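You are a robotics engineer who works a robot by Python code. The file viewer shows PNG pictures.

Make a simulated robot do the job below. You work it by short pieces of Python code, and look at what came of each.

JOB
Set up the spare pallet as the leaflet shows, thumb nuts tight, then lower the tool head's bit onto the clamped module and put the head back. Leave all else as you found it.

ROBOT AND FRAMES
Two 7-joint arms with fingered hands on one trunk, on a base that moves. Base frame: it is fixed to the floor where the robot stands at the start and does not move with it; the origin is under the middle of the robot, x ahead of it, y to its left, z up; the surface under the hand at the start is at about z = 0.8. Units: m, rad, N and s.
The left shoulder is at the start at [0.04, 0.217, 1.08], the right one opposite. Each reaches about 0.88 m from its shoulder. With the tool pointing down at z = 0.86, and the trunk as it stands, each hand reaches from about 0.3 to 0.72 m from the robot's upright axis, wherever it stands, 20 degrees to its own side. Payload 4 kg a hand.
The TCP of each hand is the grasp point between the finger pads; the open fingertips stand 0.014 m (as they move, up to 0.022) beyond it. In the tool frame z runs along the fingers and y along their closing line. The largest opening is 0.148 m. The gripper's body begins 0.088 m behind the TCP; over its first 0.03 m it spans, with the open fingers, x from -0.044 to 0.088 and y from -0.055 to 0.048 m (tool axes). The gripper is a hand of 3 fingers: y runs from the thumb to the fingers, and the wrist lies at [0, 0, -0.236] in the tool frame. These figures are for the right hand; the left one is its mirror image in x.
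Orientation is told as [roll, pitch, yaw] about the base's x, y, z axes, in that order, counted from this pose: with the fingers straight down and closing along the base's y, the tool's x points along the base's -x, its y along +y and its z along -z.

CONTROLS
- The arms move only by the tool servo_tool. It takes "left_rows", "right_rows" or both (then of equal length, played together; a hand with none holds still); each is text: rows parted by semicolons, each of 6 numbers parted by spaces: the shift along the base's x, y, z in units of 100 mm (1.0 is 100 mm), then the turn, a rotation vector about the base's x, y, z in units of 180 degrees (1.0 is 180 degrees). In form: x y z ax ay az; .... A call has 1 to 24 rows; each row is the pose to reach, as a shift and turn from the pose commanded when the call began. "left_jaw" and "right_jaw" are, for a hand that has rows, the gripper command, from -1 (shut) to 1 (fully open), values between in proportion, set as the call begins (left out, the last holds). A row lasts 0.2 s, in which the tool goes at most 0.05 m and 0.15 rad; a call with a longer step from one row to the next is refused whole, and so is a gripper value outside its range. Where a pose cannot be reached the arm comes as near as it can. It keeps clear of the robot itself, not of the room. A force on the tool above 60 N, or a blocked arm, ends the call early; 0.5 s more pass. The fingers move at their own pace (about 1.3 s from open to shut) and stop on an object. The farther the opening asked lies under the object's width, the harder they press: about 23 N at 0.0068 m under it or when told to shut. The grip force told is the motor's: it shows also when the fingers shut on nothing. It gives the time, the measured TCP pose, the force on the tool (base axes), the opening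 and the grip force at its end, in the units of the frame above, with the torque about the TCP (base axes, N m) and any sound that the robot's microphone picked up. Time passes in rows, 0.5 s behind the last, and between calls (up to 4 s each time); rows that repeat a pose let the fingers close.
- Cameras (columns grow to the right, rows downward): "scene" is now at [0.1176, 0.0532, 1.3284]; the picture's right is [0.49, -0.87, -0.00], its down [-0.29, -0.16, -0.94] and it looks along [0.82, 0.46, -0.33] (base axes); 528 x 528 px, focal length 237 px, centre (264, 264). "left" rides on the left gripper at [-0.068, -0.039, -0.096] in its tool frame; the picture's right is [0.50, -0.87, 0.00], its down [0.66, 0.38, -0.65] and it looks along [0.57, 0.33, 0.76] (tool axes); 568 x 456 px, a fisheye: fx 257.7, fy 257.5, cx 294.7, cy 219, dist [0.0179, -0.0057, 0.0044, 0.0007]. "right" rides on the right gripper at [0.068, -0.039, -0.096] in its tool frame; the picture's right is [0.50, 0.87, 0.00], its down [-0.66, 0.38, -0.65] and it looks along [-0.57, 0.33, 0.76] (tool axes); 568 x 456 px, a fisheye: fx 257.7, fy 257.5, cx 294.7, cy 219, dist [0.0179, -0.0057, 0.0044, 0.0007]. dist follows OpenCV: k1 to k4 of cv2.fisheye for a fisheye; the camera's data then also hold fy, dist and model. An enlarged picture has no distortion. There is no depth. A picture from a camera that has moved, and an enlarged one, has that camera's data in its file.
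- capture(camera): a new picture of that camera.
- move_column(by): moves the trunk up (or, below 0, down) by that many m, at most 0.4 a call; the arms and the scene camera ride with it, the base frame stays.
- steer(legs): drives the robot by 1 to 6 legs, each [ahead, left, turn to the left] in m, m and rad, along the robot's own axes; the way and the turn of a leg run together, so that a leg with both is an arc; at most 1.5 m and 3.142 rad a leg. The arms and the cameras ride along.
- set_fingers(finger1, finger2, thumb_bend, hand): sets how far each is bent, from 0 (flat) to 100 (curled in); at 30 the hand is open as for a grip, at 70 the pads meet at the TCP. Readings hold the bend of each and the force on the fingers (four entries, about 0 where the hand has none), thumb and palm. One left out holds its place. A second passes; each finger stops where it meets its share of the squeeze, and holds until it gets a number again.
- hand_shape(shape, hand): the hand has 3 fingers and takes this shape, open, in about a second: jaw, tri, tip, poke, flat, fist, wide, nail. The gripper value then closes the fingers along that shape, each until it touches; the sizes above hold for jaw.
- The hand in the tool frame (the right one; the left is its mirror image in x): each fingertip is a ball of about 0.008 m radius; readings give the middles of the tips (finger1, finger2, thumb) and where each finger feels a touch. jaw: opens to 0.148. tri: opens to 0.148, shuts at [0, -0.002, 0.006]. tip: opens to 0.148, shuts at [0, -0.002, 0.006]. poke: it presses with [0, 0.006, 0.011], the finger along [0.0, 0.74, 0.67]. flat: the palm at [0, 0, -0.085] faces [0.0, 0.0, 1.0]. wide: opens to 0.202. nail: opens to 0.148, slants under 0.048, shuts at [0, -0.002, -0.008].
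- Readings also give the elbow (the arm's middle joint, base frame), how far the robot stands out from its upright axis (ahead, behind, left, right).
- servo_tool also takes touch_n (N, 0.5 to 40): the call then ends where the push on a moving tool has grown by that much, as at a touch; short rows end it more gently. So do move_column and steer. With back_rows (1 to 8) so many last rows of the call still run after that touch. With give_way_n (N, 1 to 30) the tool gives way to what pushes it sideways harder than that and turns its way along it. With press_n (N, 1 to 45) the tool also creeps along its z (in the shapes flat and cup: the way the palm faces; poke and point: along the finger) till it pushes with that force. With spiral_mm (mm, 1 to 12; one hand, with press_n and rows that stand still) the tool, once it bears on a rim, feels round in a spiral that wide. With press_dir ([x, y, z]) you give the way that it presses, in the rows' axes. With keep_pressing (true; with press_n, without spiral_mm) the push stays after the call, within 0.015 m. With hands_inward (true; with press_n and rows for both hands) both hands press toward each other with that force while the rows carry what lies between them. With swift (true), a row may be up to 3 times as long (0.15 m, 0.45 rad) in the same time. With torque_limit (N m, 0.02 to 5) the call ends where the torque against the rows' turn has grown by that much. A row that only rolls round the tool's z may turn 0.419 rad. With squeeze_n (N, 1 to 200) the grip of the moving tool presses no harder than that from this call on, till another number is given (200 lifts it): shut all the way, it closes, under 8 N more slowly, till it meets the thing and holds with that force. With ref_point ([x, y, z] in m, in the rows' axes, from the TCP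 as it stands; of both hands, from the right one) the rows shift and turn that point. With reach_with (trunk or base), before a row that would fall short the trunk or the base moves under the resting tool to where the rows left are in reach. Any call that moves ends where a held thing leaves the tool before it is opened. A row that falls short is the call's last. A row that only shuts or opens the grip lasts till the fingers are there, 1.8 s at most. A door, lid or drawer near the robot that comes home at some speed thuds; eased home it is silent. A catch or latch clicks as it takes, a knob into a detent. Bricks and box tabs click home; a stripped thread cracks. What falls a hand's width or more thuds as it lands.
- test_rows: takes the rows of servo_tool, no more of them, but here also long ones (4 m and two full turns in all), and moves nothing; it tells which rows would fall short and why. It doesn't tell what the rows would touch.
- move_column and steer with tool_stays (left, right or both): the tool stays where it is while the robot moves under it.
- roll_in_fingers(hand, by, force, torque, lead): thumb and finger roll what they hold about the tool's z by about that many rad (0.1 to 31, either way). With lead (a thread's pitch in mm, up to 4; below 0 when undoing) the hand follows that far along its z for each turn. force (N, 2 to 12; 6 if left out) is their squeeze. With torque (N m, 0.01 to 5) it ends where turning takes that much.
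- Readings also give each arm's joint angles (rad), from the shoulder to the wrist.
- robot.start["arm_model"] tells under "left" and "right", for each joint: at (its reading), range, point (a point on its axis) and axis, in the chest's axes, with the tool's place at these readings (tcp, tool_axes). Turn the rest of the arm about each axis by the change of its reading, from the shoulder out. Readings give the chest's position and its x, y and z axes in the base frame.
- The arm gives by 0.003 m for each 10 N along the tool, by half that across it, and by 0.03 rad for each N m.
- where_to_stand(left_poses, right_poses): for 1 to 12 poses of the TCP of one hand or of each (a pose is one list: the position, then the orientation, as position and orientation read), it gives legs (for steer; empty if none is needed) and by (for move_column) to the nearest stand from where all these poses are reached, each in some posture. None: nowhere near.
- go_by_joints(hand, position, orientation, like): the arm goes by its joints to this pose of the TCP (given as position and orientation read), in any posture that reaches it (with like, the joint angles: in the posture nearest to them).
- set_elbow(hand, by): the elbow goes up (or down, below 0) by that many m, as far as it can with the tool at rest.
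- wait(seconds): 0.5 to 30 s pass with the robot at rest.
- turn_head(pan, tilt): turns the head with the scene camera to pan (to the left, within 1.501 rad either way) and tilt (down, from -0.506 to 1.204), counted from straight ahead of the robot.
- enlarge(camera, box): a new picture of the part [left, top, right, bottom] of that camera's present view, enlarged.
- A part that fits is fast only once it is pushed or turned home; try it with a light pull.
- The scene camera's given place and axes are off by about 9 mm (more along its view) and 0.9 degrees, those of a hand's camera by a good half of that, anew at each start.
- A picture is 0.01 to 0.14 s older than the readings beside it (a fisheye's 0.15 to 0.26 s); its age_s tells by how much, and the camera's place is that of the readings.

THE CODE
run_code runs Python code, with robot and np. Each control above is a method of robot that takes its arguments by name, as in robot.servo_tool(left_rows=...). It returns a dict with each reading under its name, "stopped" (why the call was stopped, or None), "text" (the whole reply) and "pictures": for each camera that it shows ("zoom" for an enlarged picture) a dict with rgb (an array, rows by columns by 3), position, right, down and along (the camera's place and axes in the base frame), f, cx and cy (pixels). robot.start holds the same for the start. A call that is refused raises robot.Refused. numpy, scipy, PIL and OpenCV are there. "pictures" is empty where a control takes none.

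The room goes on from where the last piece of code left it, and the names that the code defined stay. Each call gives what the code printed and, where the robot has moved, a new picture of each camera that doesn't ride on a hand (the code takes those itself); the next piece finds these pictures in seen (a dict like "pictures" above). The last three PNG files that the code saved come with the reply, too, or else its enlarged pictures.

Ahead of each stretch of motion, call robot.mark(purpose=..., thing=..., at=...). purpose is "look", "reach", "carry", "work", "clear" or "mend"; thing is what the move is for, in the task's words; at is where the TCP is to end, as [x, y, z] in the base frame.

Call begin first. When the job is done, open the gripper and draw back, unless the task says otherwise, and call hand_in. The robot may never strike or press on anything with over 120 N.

Request:
begin()

```text
The code runs in /workdir/runs/start0.
clock: 0.0
left_position: [0.3907, 0.3478, 1.0048]
left_orientation: [0.0, 0.001, 0.001]
left_force: [0.1, 1.0, 0.4]
left_moment: [-0.01, 0.02, -0.01]
left_gripper_width: 0.1479
left_grip_force: 0.0
left_shape: jaw
left_bend: [30.0, 30.0, 30.0]
left_finger forces: [0.1, 0.1, 0.1, 0.0, 0.0, 0.1]
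left_fingertips: [[-0.0703, 0.0412, 0.0054], [0.0714, 0.0402, 0.0059], [-0.0001, -0.0825, 0.0057]]
left_joint angles: [1.895, 1.141, -1.421, 2.007, -2.201, 2.457, -1.592]
left_elbow: [0.2071, 0.5363, 1.1412]
right_position: [0.4524, -0.0148, 1.0256]
right_orientation: [0.0, 0.002, -0.004]
right_force: [0.1, 0.3, 0.9]
right_moment: [-0.02, -0.02, 0.01]
right_gripper_width: 0.1476
right_grip_force: 0.0
right_shape: jaw
right_bend: [30.0, 30.0, 30.0]
right_finger forces: [0.0, 0.0, 0.0, 0.0, 0.0, 0.0]
right_fingertips: [[0.0707, 0.0406, 0.0057], [-0.0711, 0.0407, 0.0057], [0.0009, -0.0818, 0.007]]
right_joint angles: [1.932, 0.258, -1.478, 1.625, -1.951, 2.142, 2.243]
right_elbow: [0.3736, -0.2806, 1.2109]
trunk travel left (down, up): [-0.25, 0.256]
robot x, y, heading: [-0.0, 0.0004, 0.002]
stands out: [0.535, 0.276, 0.609, 0.34]
chest position: [0.0045, 0.0014, 1.0781]
chest axes: [[1.0, 0.0, -0.0042], [0.0, 1.0, -0.0015], [0.0042, 0.0015, 1.0]]
head pan, tilt: [0.508, 0.335]
at 0 s; pictures: scene
```

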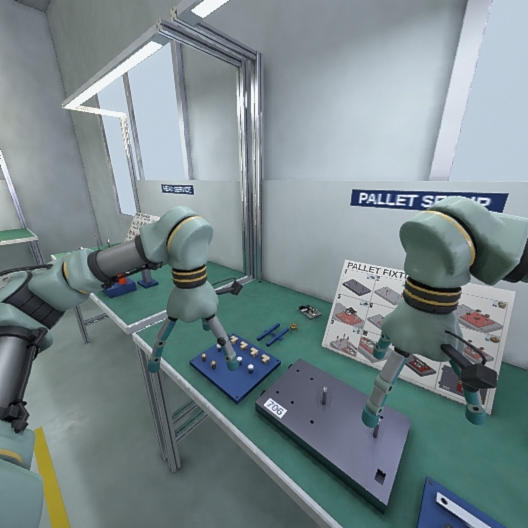

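```python
from PIL import Image
import json
print(robot.start.keys())
def save(p,name):
    Image.fromarray(p['rgb']).save(name)
r=robot.enlarge(camera='scene',box=[315,250,528,430]); print(r.keys()); save(r['pictures']['zoom'],'a.png')
r=robot.capture(camera='left'); save(r['pictures']['left'],'b.png')
r=robot.capture(camera='right'); save(r['pictures']['right'],'c.png')
print({k:v for k,v in r['pictures']['right'].items() if k!='rgb'})
print(robot.start['arm_model'])
```

```text
dict_keys(['stopped', 'text', 'clock', 'left_position', 'left_orientation', 'left_force', 'left_moment', 'left_gripper_width', 'left_grip_force', 'left_shape', 'left_bend', 'left_finger forces', 'left_fingertips', 'left_joint angles', 'left_elbow', 'right_position', 'right_orientation', 'right_force', 'right_moment', 'right_gripper_width', 'right_grip_force', 'right_shape', 'right_bend', 'right_finger forces', 'right_fingertips', 'right_joint angles', 'right_elbow', 'trunk travel left (down, up)', 'robot x, y, heading', 'stands out', 'chest position', 'chest axes', 'head pan, tilt', 'pictures', 'arm_model'])
dict_keys(['stopped', 'text', '2.48 times; it has an f, cx and cy of its own', 'pictures'])
{'position': array([ 0.3847, -0.0534,  1.1227]), 'right': array([-0.4959,  0.8684,  0.0024]), 'down': array([0.6581, 0.374 , 0.6536]), 'along': array([ 0.5666,  0.3257, -0.7568]), 'f': 257.7, 'cx': 294.7, 'cy': 219.0, 'fy': 257.5, 'dist': array([ 0.0179, -0.0057,  0.0044,  0.0007]), 'model': 'fisheye', 'age_s': 0.212}
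{'left': {'at': [1.89613, 1.14127, -1.4207, 2.00695, -2.20086, 2.45812, -1.59209], 'range': [[-1.15192, 2.96706], [-0.40143, 2.56563], [-2.56563, 2.56563], [0.03491, 2.51327], [-2.86234, 2.86234], [-2.86234, 2.86234], [-3.00197, 3.00197]], 'point': [[0.0355, 0.1447, 0.0012], [0.0355, 0.2149, 0.0013], [0.0787, 0.3145, 0.0162], [0.2035, 0.5345, 0.064], [0.2743, 0.4866, 0.1029], [0.3802, 0.3435, 0.1659], [0.3806, 0.3436, 0.1109]], 'axis': [[0.0, -1.0, -0.0015], [-0.3235, -0.0015, 0.9462], [-0.394, -0.909, -0.1361], [0.4486, -0.0609, -0.8917], [-0.5606, 0.7578, -0.3338], [-0.0223, 0.8646, 0.5019], [-0.0075, -0.0022, 1.0]], 'slides': [False, False, False, False, False, False, False], 'tcp': [0.3819, 0.344, -0.0697], 'tool_axes': [[-1.0, -0.0001, -0.0075], [-0.0001, 1.0, 0.0022], [0.0075, 0.0022, -1.0]]}, 'right': {'at': [1.93243, 0.25866, -1.47882, 1.62473, -1.95128, 2.14222, 2.2431], 'range': [[-1.15192, 2.96706], [-0.40143, 2.56563], [-2.56563, 2.56563], [0.03491, 2.51327], [-2.86234, 2.86234], [-2.86234, 2.86234], [-3.00197, 3.00197]], 'point': [[0.0355, -0.1481, 0.0007], [0.0355, -0.2182, 0.0006], [0.1344, -0.2463, 0.0385], [0.3714, -0.2829, 0.1322], [0.4127, -0.2024, 0.157], [0.4421, -0.0183, 0.1871], [0.4425, -0.0181, 0.1321]], 'axis': [[0.0, -1.0, -0.0015], [0.3577, 0.0014, -0.9338], [0.9028, -0.2563, 0.3454], [-0.3781, -0.0902, 0.9213], [0.1561, 0.9748, 0.1595], [-0.534, 0.6807, -0.5015], [0.0066, 0.0032, -1.0]], 'slides': [False, False, False, False, False, False, False], 'tcp': [0.4437, -0.0175, -0.0486], 'tool_axes': [[-1.0, 0.0029, -0.0066], [0.0029, 1.0, 0.0032], [0.0066, 0.0032, -1.0]]}}
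at 0 s; pictures: a.png, b.png, c.png
```

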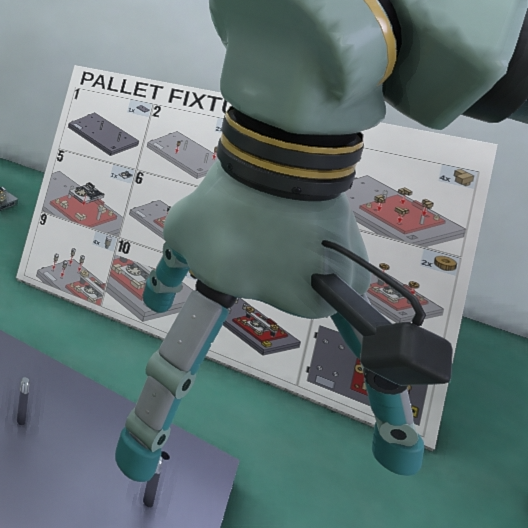

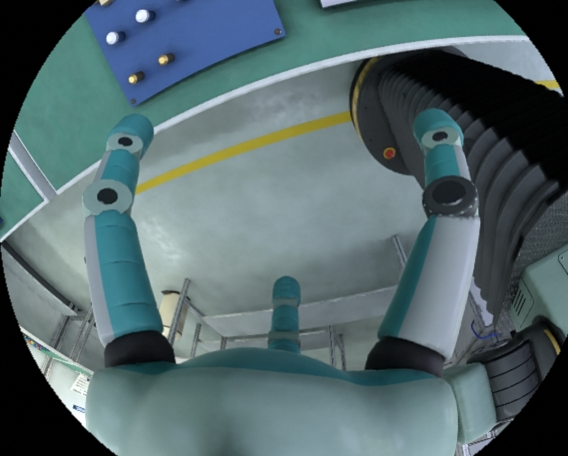

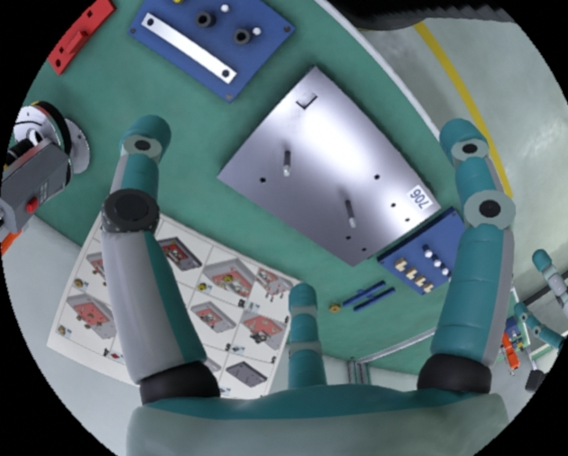

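```python
robot.mark(purpose='look',thing='bench with pallet, leaflet and tool head',at=[0.4524,-0.0148,1.0256])
r=robot.turn_head(pan=-0.25,tilt=0.65)
print(r['text'])
```

```text
clock: 1.5
left_position: [0.391, 0.3477, 1.0049]
left_orientation: [-0.001, 0.001, 0.001]
left_force: [-0.3, -1.3, 0.4]
left_moment: [0.01, 0.01, 0.04]
left_gripper_width: 0.1479
left_grip_force: 0.0
left_shape: jaw
left_bend: [30.0, 30.0, 30.0]
left_finger forces: [0.1, 0.0, 0.0, 0.0, 0.0, 0.1]
left_fingertips: [[-0.0703, 0.0412, 0.0054], [0.0714, 0.0402, 0.0059], [-0.0001, -0.0825, 0.0057]]
left_joint angles: [1.895, 1.14, -1.421, 2.005, -2.201, 2.457, -1.593]
left_elbow: [0.2084, 0.5348, 1.1406]
right_position: [0.4519, -0.0146, 1.0254]
right_orientation: [-0.002, 0.004, -0.004]
right_force: [-0.3, 0.0, -0.1]
right_moment: [0.01, 0.01, 0.0]
right_gripper_width: 0.1476
right_grip_force: 0.1
right_shape: jaw
right_bend: [30.0, 30.0, 30.0]
right_finger forces: [0.0, 0.0, 0.0, 0.0, 0.1, 0.1]
right_fingertips: [[0.0707, 0.0406, 0.0057], [-0.0711, 0.0407, 0.0057], [0.0009, -0.0818, 0.007]]
right_joint angles: [1.932, 0.258, -1.478, 1.625, -1.951, 2.143, 2.244]
right_elbow: [0.3736, -0.2806, 1.2109]
trunk travel left (down, up): [-0.25, 0.256]
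robot x, y, heading: [-0.0, 0.0004, 0.002]
stands out: [0.535, 0.276, 0.608, 0.339]
chest position: [0.0045, 0.0013, 1.0781]
chest axes: [[1.0, 0.0, -0.0042], [0.0, 1.0, -0.0015], [0.0042, 0.0015, 1.0]]
head pan, tilt: [-0.248, 0.651]
at 2 s; pictures: scene
```

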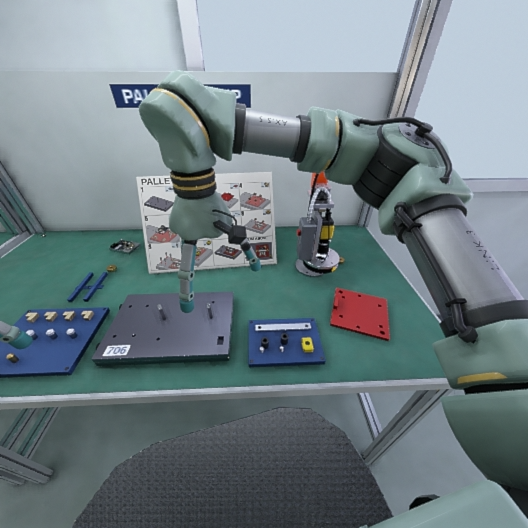

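```python
def zoom(cam,box,name):
    r=robot.enlarge(camera=cam,box=box); p=r['pictures']['zoom']; save(p,name); return p
S0=seen['scene']
print({k:v for k,v in S0.items() if k!='rgb'})
z1=zoom('scene',[240,275,400,385],'a.png')
z2=zoom('scene',[270,165,390,285],'b.png')
z3=zoom('scene',[0,230,150,380],'c.png')
```

```text
{'position': array([ 0.1194, -0.0218,  1.2964]), 'right': array([-0.2455, -0.9694,  0.0025]), 'down': array([-0.5907,  0.1476, -0.7933]), 'along': array([ 0.7686, -0.1962, -0.6089]), 'f': 237.4, 'cx': 264.0, 'cy': 264.0, 'age_s': 0.027}
at 2 s; pictures: a.png, b.png, c.png
```

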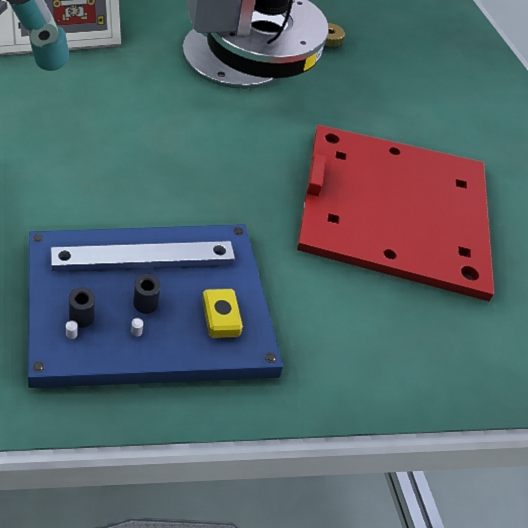

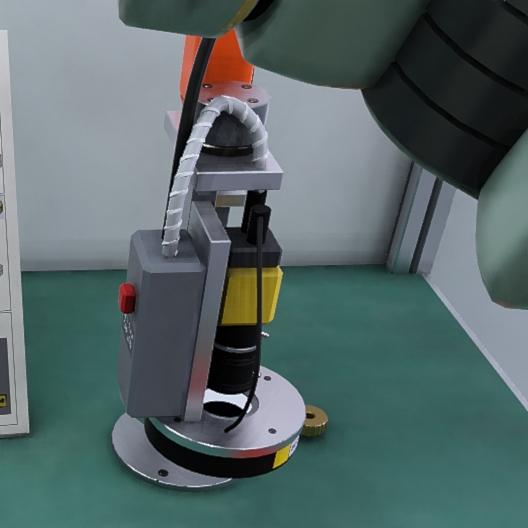

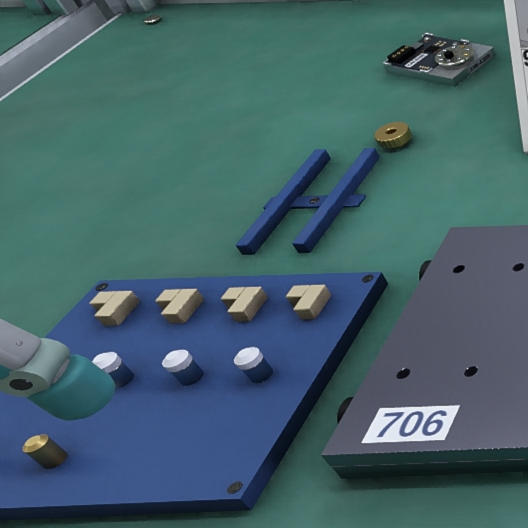

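```python
z4=zoom('scene',[130,160,280,290],'a.png')
z5=zoom('right',[140,215,310,400],'b.png')
z6=zoom('scene',[85,275,245,375],'c.png')
```

```text
at 2 s; pictures: a.png, b.png, c.png
```

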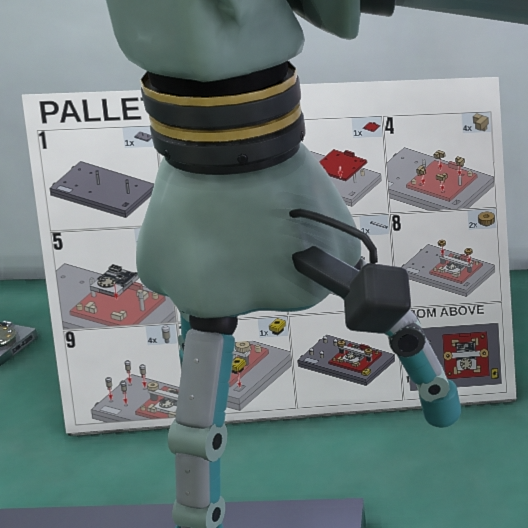

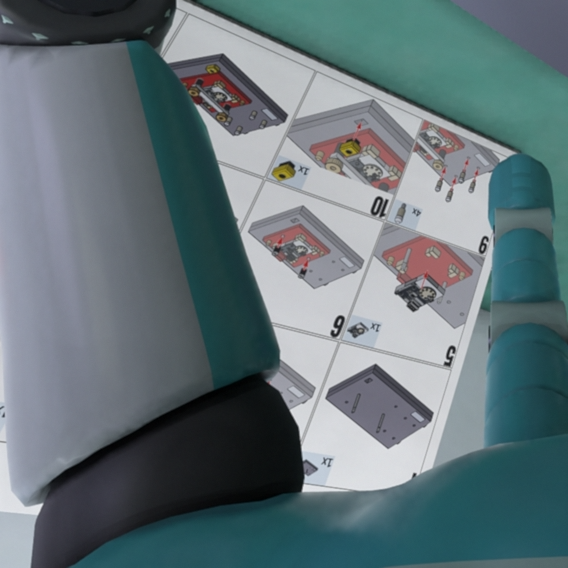

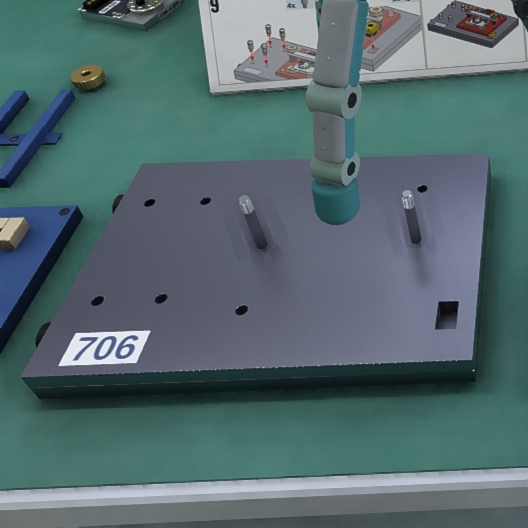

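```python
import cv2
from scipy.spatial.transform import Rotation as Rot
np.set_printoptions(precision=4,suppress=True,linewidth=160)
def ray(p,u,v):
    if p.get('model')=='fisheye':
        K=np.array([[p['f'],0,p['cx']],[0,p['fy'],p['cy']],[0,0,1]])
        x,y=cv2.fisheye.undistortPoints(np.array([[[u,v]]],float),K,np.array(p['dist'],float))[0,0]
    else:
        x=(u-p['cx'])/p['f']; y=(v-p['cy'])/p.get('fy',p['f'])
    d=x*np.array(p['right'])+y*np.array(p['down'])+np.array(p['along'])
    return np.array(p['position']),d/np.linalg.norm(d)
def onz(p,u,v,z):
    o,d=ray(p,u,v); return o+d*(z-o[2])/d[2]
def proj(p,X):
    X=np.array(X,float)-p['position']
    c=np.array([X@p['right'],X@p['down'],X@p['along']])
    if p.get('model')=='fisheye':
        r=np.hypot(c[0],c[1]); th=np.arctan2(r,c[2]); k=p['dist']
        td=th*(1+k[0]*th**2+k[1]*th**4+k[2]*th**6+k[3]*th**8)
        return np.array([p['cx']+p['f']*td*c[0]/r,p['cy']+p['fy']*td*c[1]/r])
    return np.array([p['cx']+p['f']*c[0]/c[2],p['cy']+p.get('fy',p['f'])*c[1]/c[2]])
def tri(obs):
    A=np.zeros((3,3));b=np.zeros(3);R=[]
    for p,u,v in obs:
        o,d=ray(p,u,v);M=np.eye(3)-np.outer(d,d);A+=M;b+=M@o;R.append((o,M))
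    X=np.linalg.solve(A,b); return X,[round(float(np.linalg.norm(M@(X-o))),4) for o,M in R]
print({k:v for k,v in z1.items() if k!='rgb'})
for n,(u,v,z) in dict(edgeL=(0,389,.8),edgeR=(445,378,.8),backL=(45,232,.8),backR=(365,226,.8),palFL=(93,359,.82),palFR=(229,356,.82),palBR=(234,292,.82),palBL=(128,294,.82),
  leafL=(148,273,.8),leafR=(276,265,.8),red=(360,313,.805),head=(315,270,.8),nutR=(341,260,.805),nutL=(111,268,.805),module=(124,246,.805),H=(90,286,.805),trayL=(50,335,.81),trayR=(285,340,.81)).items():
    print(n,onz(S0,u,v,z))
```

```text
{'position': array([ 0.1194, -0.0218,  1.2964]), 'right': array([-0.2455, -0.9694,  0.0025]), 'down': array([-0.5907,  0.1476, -0.7933]), 'along': array([ 0.7686, -0.1962, -0.6089]), 'f': 783.4, 'cx': 79.2, 'cy': 46.2, 'age_s': 0.027}
edgeL [0.4717 0.4409 0.8   ]
edgeR [ 0.269  -0.4561  0.8   ]
backL [1.1773 0.6458 0.8   ]
backR [ 0.9026 -0.6745  0.8   ]
palFL [0.4833 0.2662 0.82  ]
palFR [ 0.4187 -0.0198  0.82  ]
palBR [ 0.6142 -0.06    0.82  ]
palBL [0.6789 0.2315 0.82  ]
leafL [0.791  0.1977 0.8   ]
leafR [ 0.7306 -0.2201  0.8   ]
red [ 0.468 -0.377  0.805]
head [ 0.6731 -0.3383  0.8   ]
nutR [ 0.6969 -0.4458  0.805 ]
nutL [0.8416 0.3177 0.805 ]
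module [0.9751 0.3035 0.805 ]
H [0.7613 0.3574 0.805 ]
trayL [0.5856 0.392  0.81  ]
trayR [ 0.4339 -0.1541  0.81  ]
at 2 s; pictures: none, as the robot has not moved
```

```python
import time, os, pickle
print({k:v for k,v in z5.items() if k!='rgb'}, z5['rgb'].shape)
def mosaic(box,k=6):
    T=528//k
    x0,y0,x1,y1=box
    nx=int(np.ceil((x1-x0)/T)); ny=int(np.ceil((y1-y0)/T))
    x0=min(x0,528-nx*T); y0=min(y0,528-ny*T)
    img=np.zeros((ny*528,nx*528,3),np.uint8); P=None
    for j in range(ny):
        for i in range(nx):
            p=robot.enlarge(camera='scene',box=[x0+i*T,y0+j*T,x0+(i+1)*T,y0+(j+1)*T])['pictures']['zoom']
            img[j*528:(j+1)*528,i*528:(i+1)*528]=p['rgb']
            if P is None: P=dict(p)
    P['rgb']=img; P['cam']='scene'; return P
t=time.time()
M0=mosaic([0,150,440,414]); print(time.time()-t, M0['rgb'].shape,{k:v for k,v in M0.items() if k!='rgb'})
def crop(p,box,name,s=1.0):
    x0,y0,x1,y1=[int(b) for b in box]
    im=Image.fromarray(p['rgb']).crop((x0,y0,x1,y1))
    if s!=1: im=im.resize((int(im.width*s),int(im.height*s)),Image.LANCZOS)
    im.save(name)
crop(M0,[0,0,2640,1584],'a.png',0.6)
```

```text
{'position': array([ 0.3843, -0.0532,  1.1227]), 'right': array([-0.4959,  0.8684,  0.0019]), 'down': array([0.6587, 0.3747, 0.6525]), 'along': array([ 0.5658,  0.3249, -0.7579]), 'f': 568.3, 'cx': 502.0, 'cy': 9.9, 'age_s': 0.216} (568, 568, 3)
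8.013542890548706 (1584, 2640, 3) {'position': array([ 0.1194, -0.0218,  1.2964]), 'right': array([-0.2455, -0.9694,  0.0025]), 'down': array([-0.5907,  0.1476, -0.7933]), 'along': array([ 0.7686, -0.1962, -0.6089]), 'f': 1424.4, 'cx': 1584.0, 'cy': 684.0, 'age_s': 0.027, 'cam': 'scene'}
at 2 s; pictures: a.png
```

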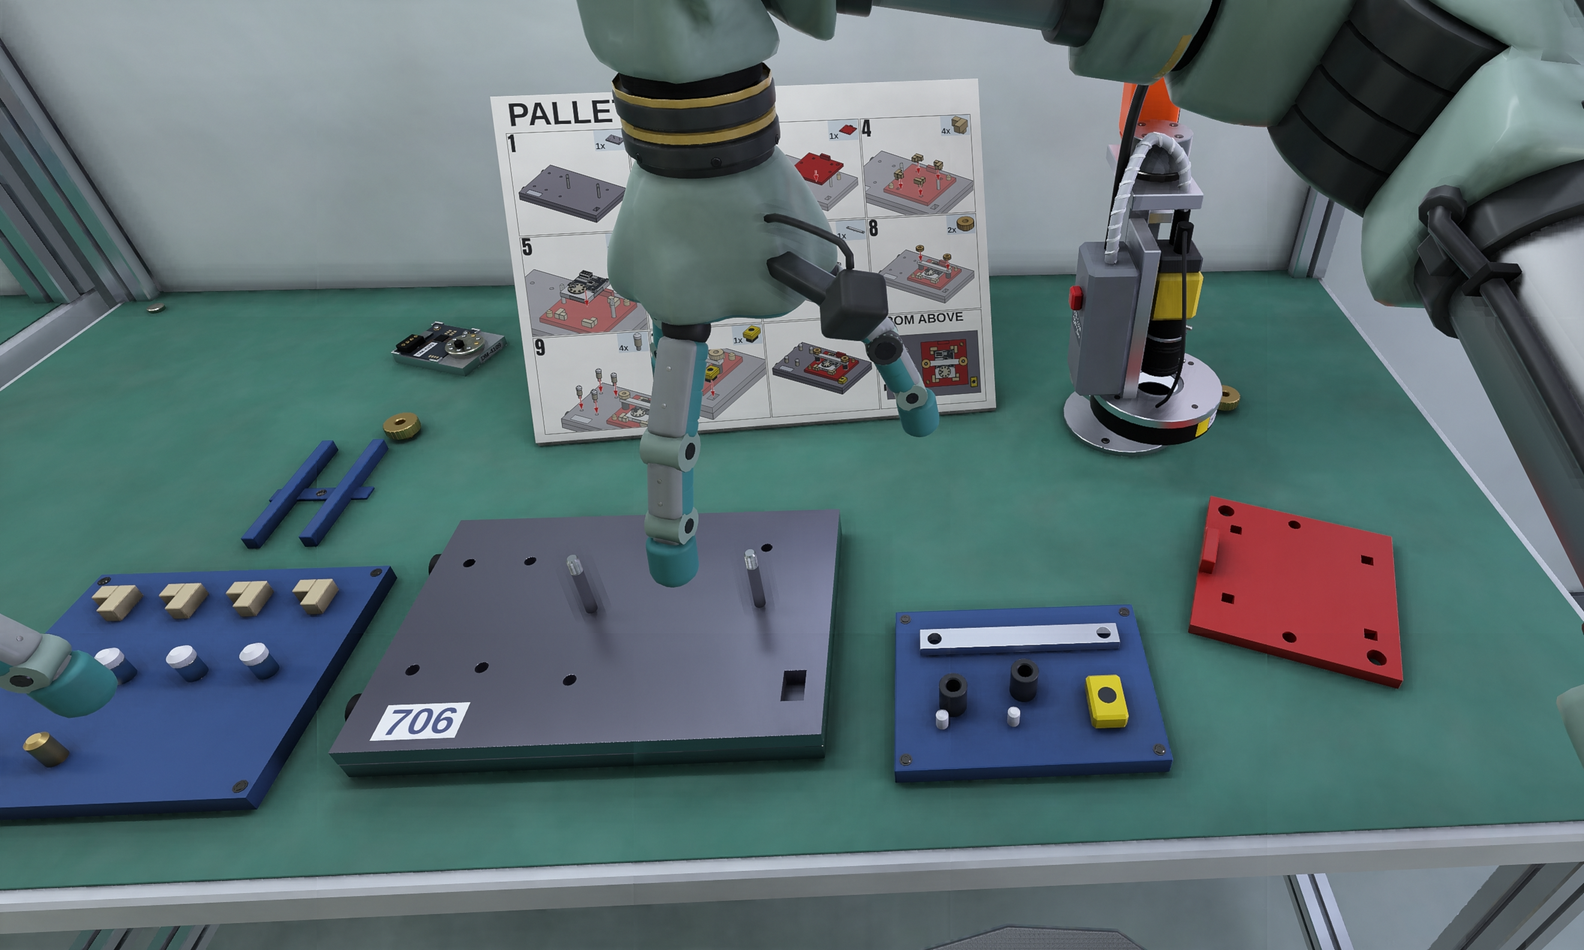

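```python
def state():
    return robot.test_rows
LAST={'r':r}
def hz(cam,box,name=None):
    p=dict(robot.enlarge(camera=cam,box=[int(b) for b in box])['pictures']['zoom']); p['cam']=cam
    if name: save(p,name)
    return p
def cap(cam,name=None):
    p=dict(robot.capture(camera=cam)['pictures'][cam]); p['cam']=cam
    if name: save(p,name)
    return p
R0=cap('right'); L0=cap('left')
R0a=hz('right',[210,55,450,295],'a.png')
R0b=hz('right',[120,0,300,120],'b.png')
L0a=hz('left',[70,0,300,130],'c.png')
for p in (R0a,R0b,L0a): print(p['rgb'].shape,{k:v for k,v in p.items() if k!='rgb'})
```

```text
(568, 568, 3) {'position': array([ 0.3843, -0.0532,  1.1227]), 'right': array([-0.4959,  0.8684,  0.0019]), 'down': array([0.6587, 0.3747, 0.6525]), 'along': array([ 0.5658,  0.3249, -0.7579]), 'f': 472.1, 'cx': 186.3, 'cy': 403.9, 'age_s': 0.216, 'cam': 'right'}
(568, 568, 3) {'position': array([ 0.3843, -0.0532,  1.1227]), 'right': array([-0.4959,  0.8684,  0.0019]), 'down': array([0.6587, 0.3747, 0.6525]), 'along': array([ 0.5658,  0.3249, -0.7579]), 'f': 492.0, 'cx': 554.5, 'cy': 730.9, 'age_s': 0.216, 'cam': 'right'}
(568, 568, 3) {'position': array([0.4585, 0.3076, 1.1007]), 'right': array([-0.5015, -0.8652,  0.0033]), 'down': array([-0.6528,  0.3808,  0.6549]), 'along': array([-0.5678,  0.3262, -0.7557]), 'f': 261.6, 'cx': 560.7, 'cy': 560.7, 'age_s': 0.197, 'cam': 'left'}
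at 2 s; pictures: a.png, b.png, c.png
```

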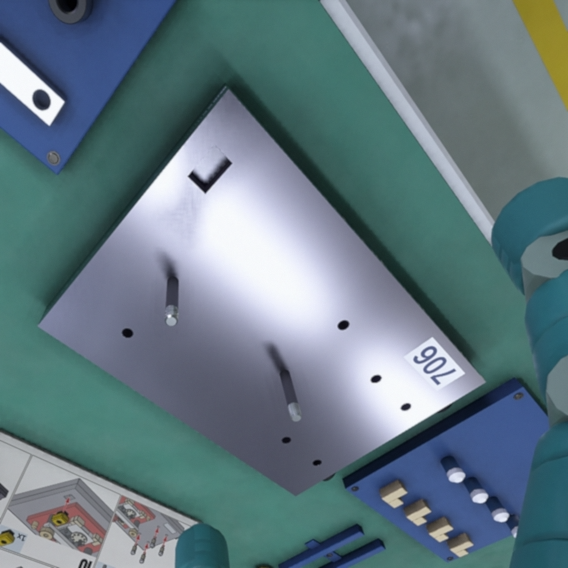

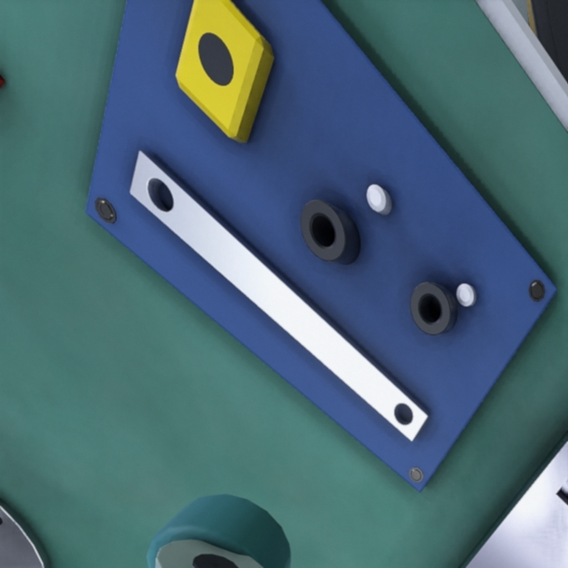

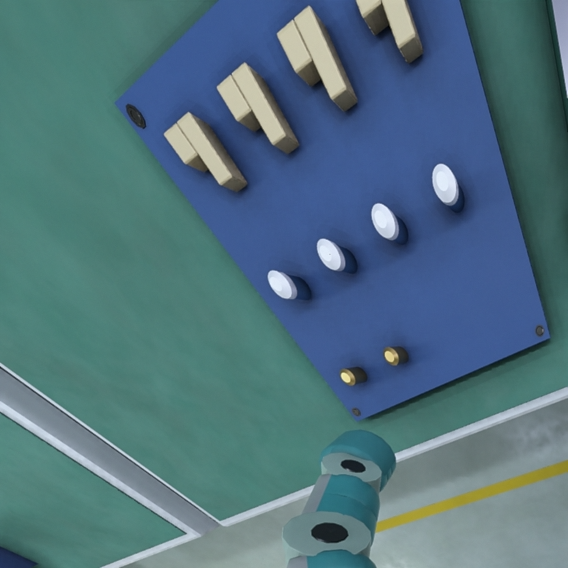

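```python
hz('left',[330,30,568,350],'a.png')
for n,pose in dict(nutL=[0.8416,0.3177,0.81,0,0,-0.22],module=[0.975,0.3035,0.81,0,0,-0.22]).items():
    r=robot.where_to_stand(left_poses=[pose]); print(n,r['text'])
for n,pose in dict(nutR=[0.697,-0.446,0.81,0,0,-0.22],red=[0.468,-0.377,0.81,0,0,-0.22]).items():
    r=robot.where_to_stand(right_poses=[pose]); print(n,r['text'])
for z in (0.3,0.5,0.7,0.8,0.9):
    print(z,[ (x,proj(L0,[x,0,z]).round()) for x in (0.1,0.15,0.2,0.25)])
```

```text
nutL legs: [[0.225, 0.225, 0.0], [0.0, 0.0, -0.524]]
by: -0.2
module legs: [[0.225, 0.3, 0.0], [0.0, 0.0, -1.571]]
by: -0.1
nutR legs: [[0.15, -0.075, 0.0], [0.0, 0.0, 0.262]]
by: -0.2
red legs: []
by: 0.0
0.3 [(0.1, array([429.,  95.])), (0.15, array([425.,  82.])), (0.2, array([420.,  68.])), (0.25, array([415.,  54.]))]
0.5 [(0.1, array([461., 115.])), (0.15, array([458.,  99.])), (0.2, array([453.,  82.])), (0.25, array([448.,  63.]))]
0.7 [(0.1, array([507., 150.])), (0.15, array([506., 129.])), (0.2, array([504., 107.])), (0.25, array([501.,  83.]))]
0.8 [(0.1, array([537., 176.])), (0.15, array([538., 154.])), (0.2, array([539., 129.])), (0.25, array([539., 102.]))]
0.9 [(0.1, array([571., 210.])), (0.15, array([577., 187.])), (0.2, array([583., 161.])), (0.25, array([588., 130.]))]
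at 2 s; pictures: scene, a.png
```

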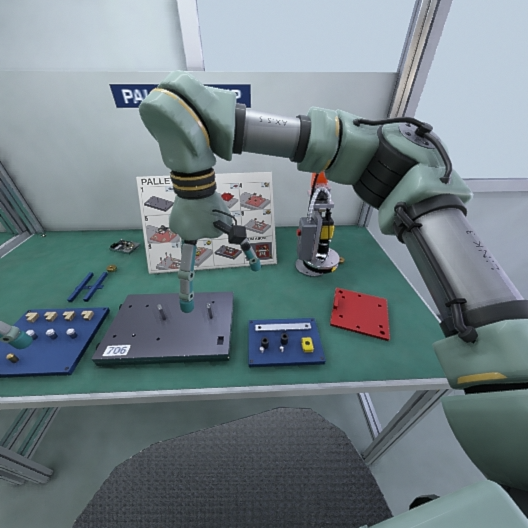

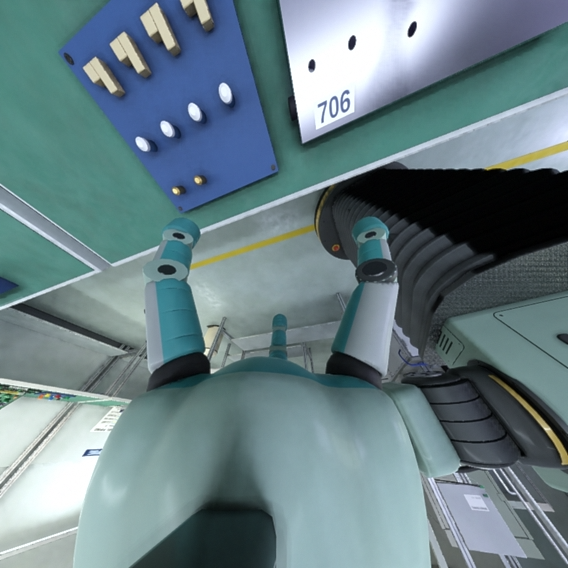

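```python
TH=-0.222
U=np.array([np.cos(TH),np.sin(TH),0]); W=np.array([-np.sin(TH),np.cos(TH),0]); Z=np.array([0,0,1.])
def B(u,w,z): return u*U+w*W+z*Z
def uwz(X): X=np.array(X); return np.array([X@U,X@W,X[2]])
ST={'r':None}
def upd(r):
    ST['r']=r; return r
def leg_to(x,y,h,cur):
    cx,cy,ch=cur; d=np.array([x-cx,y-cy]); c,s=np.cos(ch),np.sin(ch)
    d=np.array([c*d[0]+s*d[1],-s*d[0]+c*d[1]]); t=h-ch
    V=np.eye(2) if abs(t)<1e-4 else np.array([[np.sin(t)/t,-(1-np.cos(t))/t],[(1-np.cos(t))/t,np.sin(t)/t]])
    a=np.linalg.solve(V,d); return [float(a[0]),float(a[1]),float(t)]
tgt=B(0.07,0.13,0)
leg=leg_to(tgt[0],tgt[1],TH,[0,0.0004,0.002]); print(leg)
robot.mark(purpose='reach',thing='spare pallet',at=list(B(0.52,0.115,1.025)))
r=upd(robot.steer(legs=[leg])); print(r['text'])
```

```text
[0.0843110648630015, 0.12121755668106458, -0.224]
clock: 3.3
left_position: [0.5563, 0.3622, 1.0036]
left_orientation: [-0.004, 0.004, -0.219]
left_force: [0.1, -0.7, 0.1]
left_moment: [-0.01, -0.04, 0.0]
left_gripper_width: 0.1479
left_grip_force: 0.1
left_shape: jaw
left_bend: [30.0, 30.0, 30.0]
left_finger forces: [0.0, 0.0, 0.0, 0.0, 0.1, 0.0]
left_fingertips: [[-0.0703, 0.0412, 0.0054], [0.0714, 0.0402, 0.0059], [-0.0001, -0.0825, 0.0057]]
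left_joint angles: [1.895, 1.141, -1.422, 2.004, -2.201, 2.457, -1.593]
left_elbow: [0.4223, 0.5898, 1.1434]
right_position: [0.5364, -0.0039, 1.0251]
right_orientation: [-0.004, 0.006, -0.222]
right_force: [0.2, 0.5, -0.4]
right_moment: [0.02, 0.01, 0.0]
right_gripper_width: 0.1476
right_grip_force: 0.1
right_shape: jaw
right_bend: [30.0, 30.0, 30.0]
right_finger forces: [0.0, 0.0, 0.0, 0.0, 0.1, 0.0]
right_fingertips: [[0.0707, 0.0406, 0.0057], [-0.0711, 0.0407, 0.0057], [0.0009, -0.0818, 0.007]]
right_joint angles: [1.932, 0.257, -1.482, 1.621, -1.951, 2.143, 2.241]
right_elbow: [0.4043, -0.2457, 1.2125]
trunk travel left (down, up): [-0.25, 0.256]
robot x, y, heading: [0.0955, 0.1087, -0.221]
stands out: [0.536, 0.276, 0.61, 0.338]
chest position: [0.1045, 0.1101, 1.0796]
chest axes: [[0.9757, -0.2192, -0.0052], [0.2192, 0.9757, -0.0027], [0.0057, 0.0015, 1.0]]
head pan, tilt: [-0.248, 0.651]
at 3 s; pictures: scene
```

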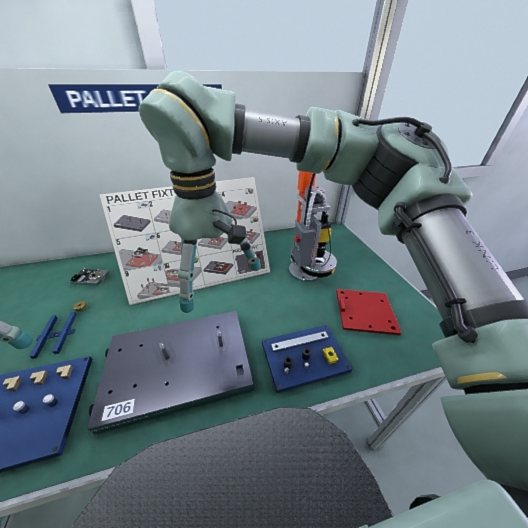

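```python
R00=np.diag([-1.,1,-1])
def Rof(rpy): return Rot.from_euler('xyz',rpy).as_matrix()@R00
def rpy_of(R): return Rot.from_matrix(R@R00).as_euler('xyz')
def pose(hand,r=None):
    r=r or ST['r']; return np.array(r[hand+'_position'],float),Rof(r[hand+'_orientation'])
def fmt(rows): return '; '.join(' '.join('%.5f'%v for v in row) for row in rows)
def rows_through(p0,R0,wps,step=0.04,astep=0.13,ease=True):
    # wps: list of (pos,R); straight pieces, eased at the end
    rows=[];pa,Ra=p0,R0
    for i,(pb,Rb) in enumerate(wps):
        pb=np.array(pb,float); rv=Rot.from_matrix(Rb@Ra.T).as_rotvec()
        n=int(max(1,np.ceil(max(np.linalg.norm(pb-pa)/step,np.linalg.norm(rv)/astep)-1e-6)))
        for k in range(1,n+1):
            s=k/n; p=pa+(pb-pa)*s; R=Rot.from_rotvec(rv*s).as_matrix()@Ra
            rows.append(list((p-p0)*10)+list(Rot.from_matrix(R@R0.T).as_rotvec()/np.pi))
        pa,Ra=pb,Rb
    return rows
def brief(r,hand):
    p=np.array(r[hand+'_position'])
    print('t',r['clock'],'stop:',r['stopped'],'|',hand,'uwz',uwz(p),'rpy',r[hand+'_orientation'],'F',r[hand+'_force'],'M',r[hand+'_moment'],'w',r[hand+'_gripper_width'],'g',r[hand+'_grip_force'],'ff',r[hand+'_finger forces'])
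    ex=[l for l in r['text'].split('\n') if not l.startswith(('left_','right_','clock','trunk travel','robot x','stands out','chest','head pan'))]
    if ex: print('   ',ex)
def go(hand,wps,jaw=None,step=0.04,astep=0.13,hold=0,test=False,**kw):
    p0,R0=pose(hand)
    rows=rows_through(p0,R0,wps,step,astep); rows+= [rows[-1]]*hold
    if test:
        t=robot.test_rows(**{hand+'_rows':fmt(rows)}); print(len(rows),t['text']); return t
    a={hand+'_rows':fmt(rows)}
    if jaw is not None: a[hand+'_jaw']=jaw
    r=upd(robot.servo_tool(**a,**kw)); brief(r,hand); return r
def Rd(yaw): return Rof([0,0,TH+yaw])
R1=cap('right'); L1=cap('left'); 
R1a=hz('right',[230,20,460,250]); L1a=hz('left',[130,0,400,200],'c.png')
tp=B(0.44,-0.05,0.96)
robot.mark(purpose='reach',thing='dowel pins on the right tray',at=list(tp))
go('right',[(tp,Rd(0))])
r=upd(robot.turn_head(pan=0.0,tilt=0.65))
S1=cap('scene')
```

```text
t 5.6 stop: None | right uwz [ 0.4382 -0.0528  0.9618] rpy [0.001, 0.0, -0.223] F [-0.3, 0.3, 0.2] M [0.01, -0.04, -0.05] w 0.1476 g 0.0 ff [0.0, 0.0, 0.0, 0.0, 0.0, 0.1]
    ["right joints allow a turn about the tool's z of: [0.698, -5.411]"]
at 7 s; pictures: scene, c.png
```

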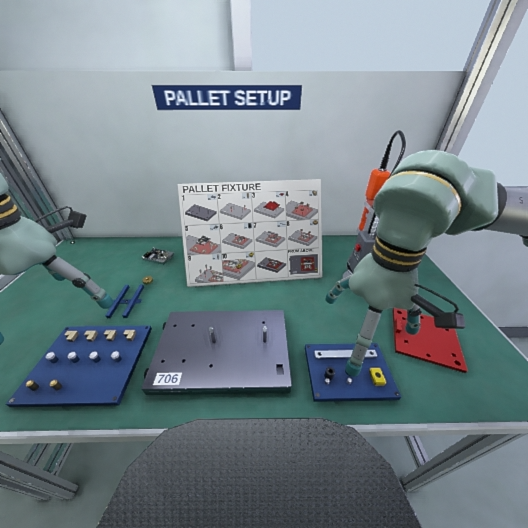

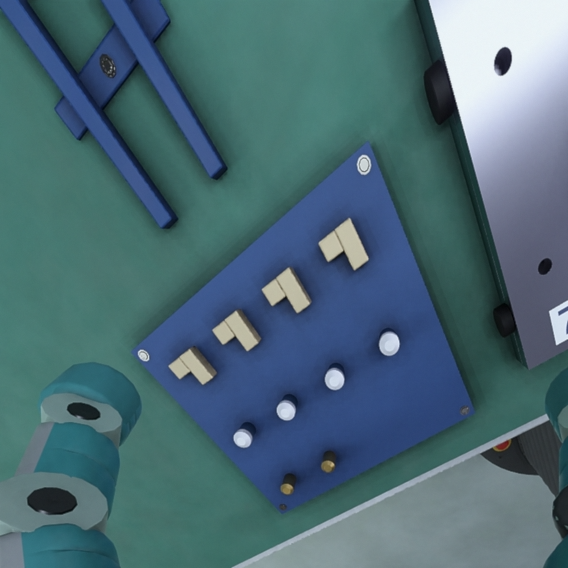

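```python
M1=mosaic([0,150,528,414])
crop(M1,[(172)*6,(175-150)*6,328*6,(292-150)*6],'a.png',1.7)
crop(M1,[0,400,3168,1584],'b.png',0.55)
```

```text
at 7 s; pictures: a.png, b.png
```

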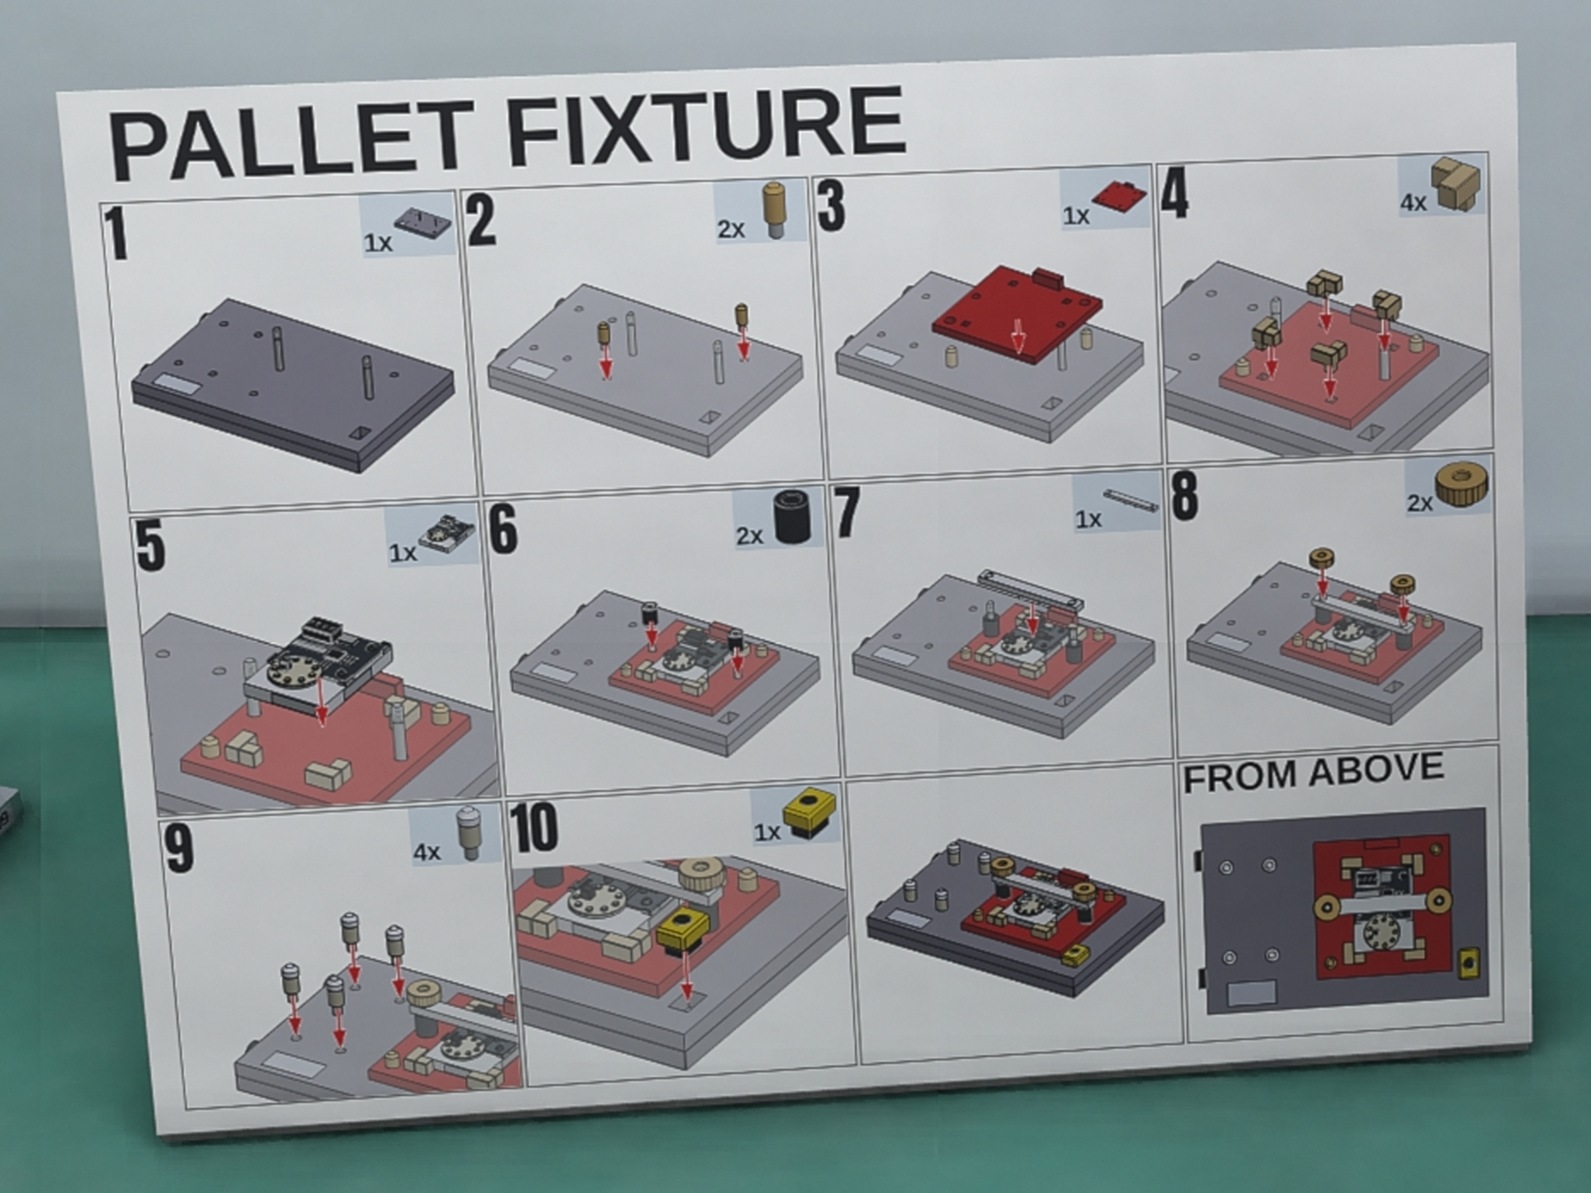

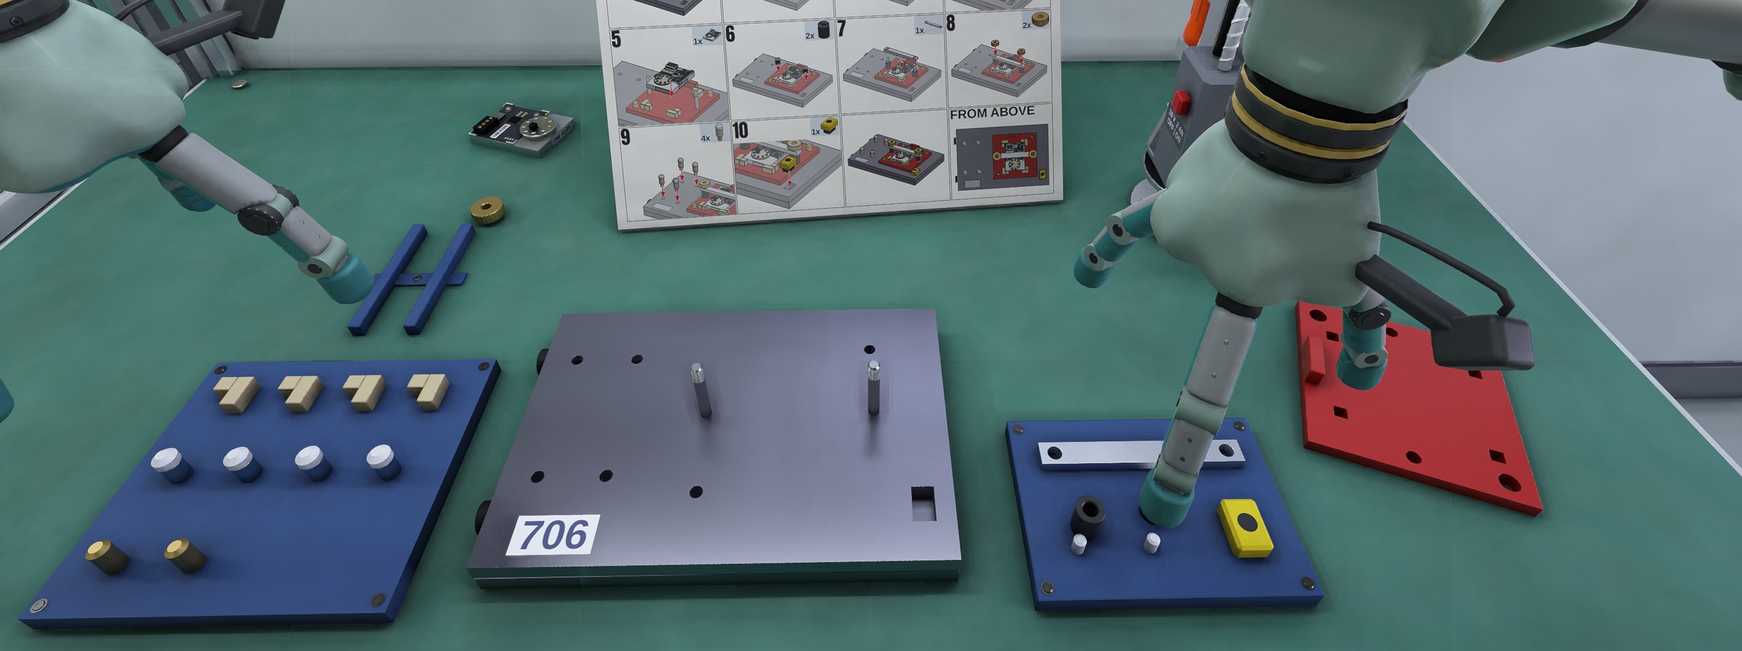

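```python
def projN(p,X):
    X=np.asarray(X,float)-p['position']
    c=np.stack([X@p['right'],X@p['down'],X@p['along']],-1)
    if p.get('model')=='fisheye':
        r=np.hypot(c[...,0],c[...,1])+1e-12; th=np.arctan2(r,c[...,2]); k=p['dist']
        td=th*(1+k[0]*th**2+k[1]*th**4+k[2]*th**6+k[3]*th**8)
        return np.stack([p['cx']+p['f']*td*c[...,0]/r,p['cy']+p['fy']*td*c[...,1]/r],-1)
    return np.stack([p['cx']+p['f']*c[...,0]/c[...,2],p['cy']+p.get('fy',p['f'])*c[...,1]/c[...,2]],-1)
CAL={c:np.zeros(6) for c in ('scene','left','right')}
def cor(p,cal=None):
    # picture with the mount correction applied (rotation vector, shift; both in the camera's axes)
    if p.get('cor'): return p
    c=(cal or CAL)[p['cam']]; A=np.stack([p['right'],p['down'],p['along']],1)
    u_,s_,v_=np.linalg.svd(A); A=u_@v_
    q=dict(p); q['position']=p['position']+A@c[3:6]; A2=A@Rot.from_rotvec(c[:3]).as_matrix()
    q['right'],q['down'],q['along']=A2.T; q['cor']=True; return q
def ortho(p,u0,w0,z,hu,hw,res,raw=False):
    q=p if raw else cor(p)
    nu,nw=int(round(2*hu/res)),int(round(2*hw/res))
    uu=u0+hu-(np.arange(nu)+.5)*res; ww=w0+hw-(np.arange(nw)+.5)*res
    X=uu[:,None,None]*U+ww[None,:,None]*W+z*Z
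    m=(projN(q,X)-0.5).astype(np.float32)
    return cv2.remap(p['rgb'],m[...,0],m[...,1],cv2.INTER_CUBIC)
def grid(img,u0,w0,hu,hw,res,step=0.01,col=(255,255,0)):
    img=img.copy()
    for u in np.arange(np.ceil((u0-hu)/step),np.floor((u0+hu)/step)+1)*step:
        y=int(round((u0+hu-u)/res-.5)); cv2.line(img,(0,y),(8,y),col,1); cv2.putText(img,'%d'%round(u*1000),(10,y+4),0,0.38,col,1)
        for w in np.arange(np.ceil((w0-hw)/step),np.floor((w0+hw)/step)+1)*step:
            x=int(round((w0+hw-w)/res-.5)); cv2.circle(img,(x,y),1,col,-1)
    for w in np.arange(np.ceil((w0-hw)/step),np.floor((w0+hw)/step)+1)*step:
        x=int(round((w0+hw-w)/res-.5)); cv2.line(img,(x,0),(x,8),col,1); cv2.putText(img,'%d'%round(w*1000),(x-12,20),0,0.38,col,1)
    return img
def top(p,u0,w0,z,hu,hw,res,name=None,step=0.01):
    im=grid(ortho(p,u0,w0,z,hu,hw,res),u0,w0,hu,hw,res,step)
    if name: Image.fromarray(im).save(name)
    return im
def look(cam,X,n=48,name=None,base=None):
    b=base or cap(cam); u,v=proj(cor(b),X); H,Wd=b['rgb'].shape[:2]
    u=min(max(u,n),Wd-n); v=min(max(v,n),H-n)
    return hz(cam,[round(u-n),round(v-n),round(u-n)+2*n,round(v-n)+2*n],name)
for p in (M0,M1): p['cam']='scene'
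for p in (R0a,R0b,R1a): p['cam']='right'
R2=cap('right','c.png'); L2=cap('left')
top(M0,0.53,0.16,0.82,0.16,0.48,0.0006,'a.png',0.02)
top(M1,0.53,0.16,0.82,0.16,0.48,0.0006,'b.png',0.02);
```

```text
at 7 s; pictures: c.png, a.png, b.png
```

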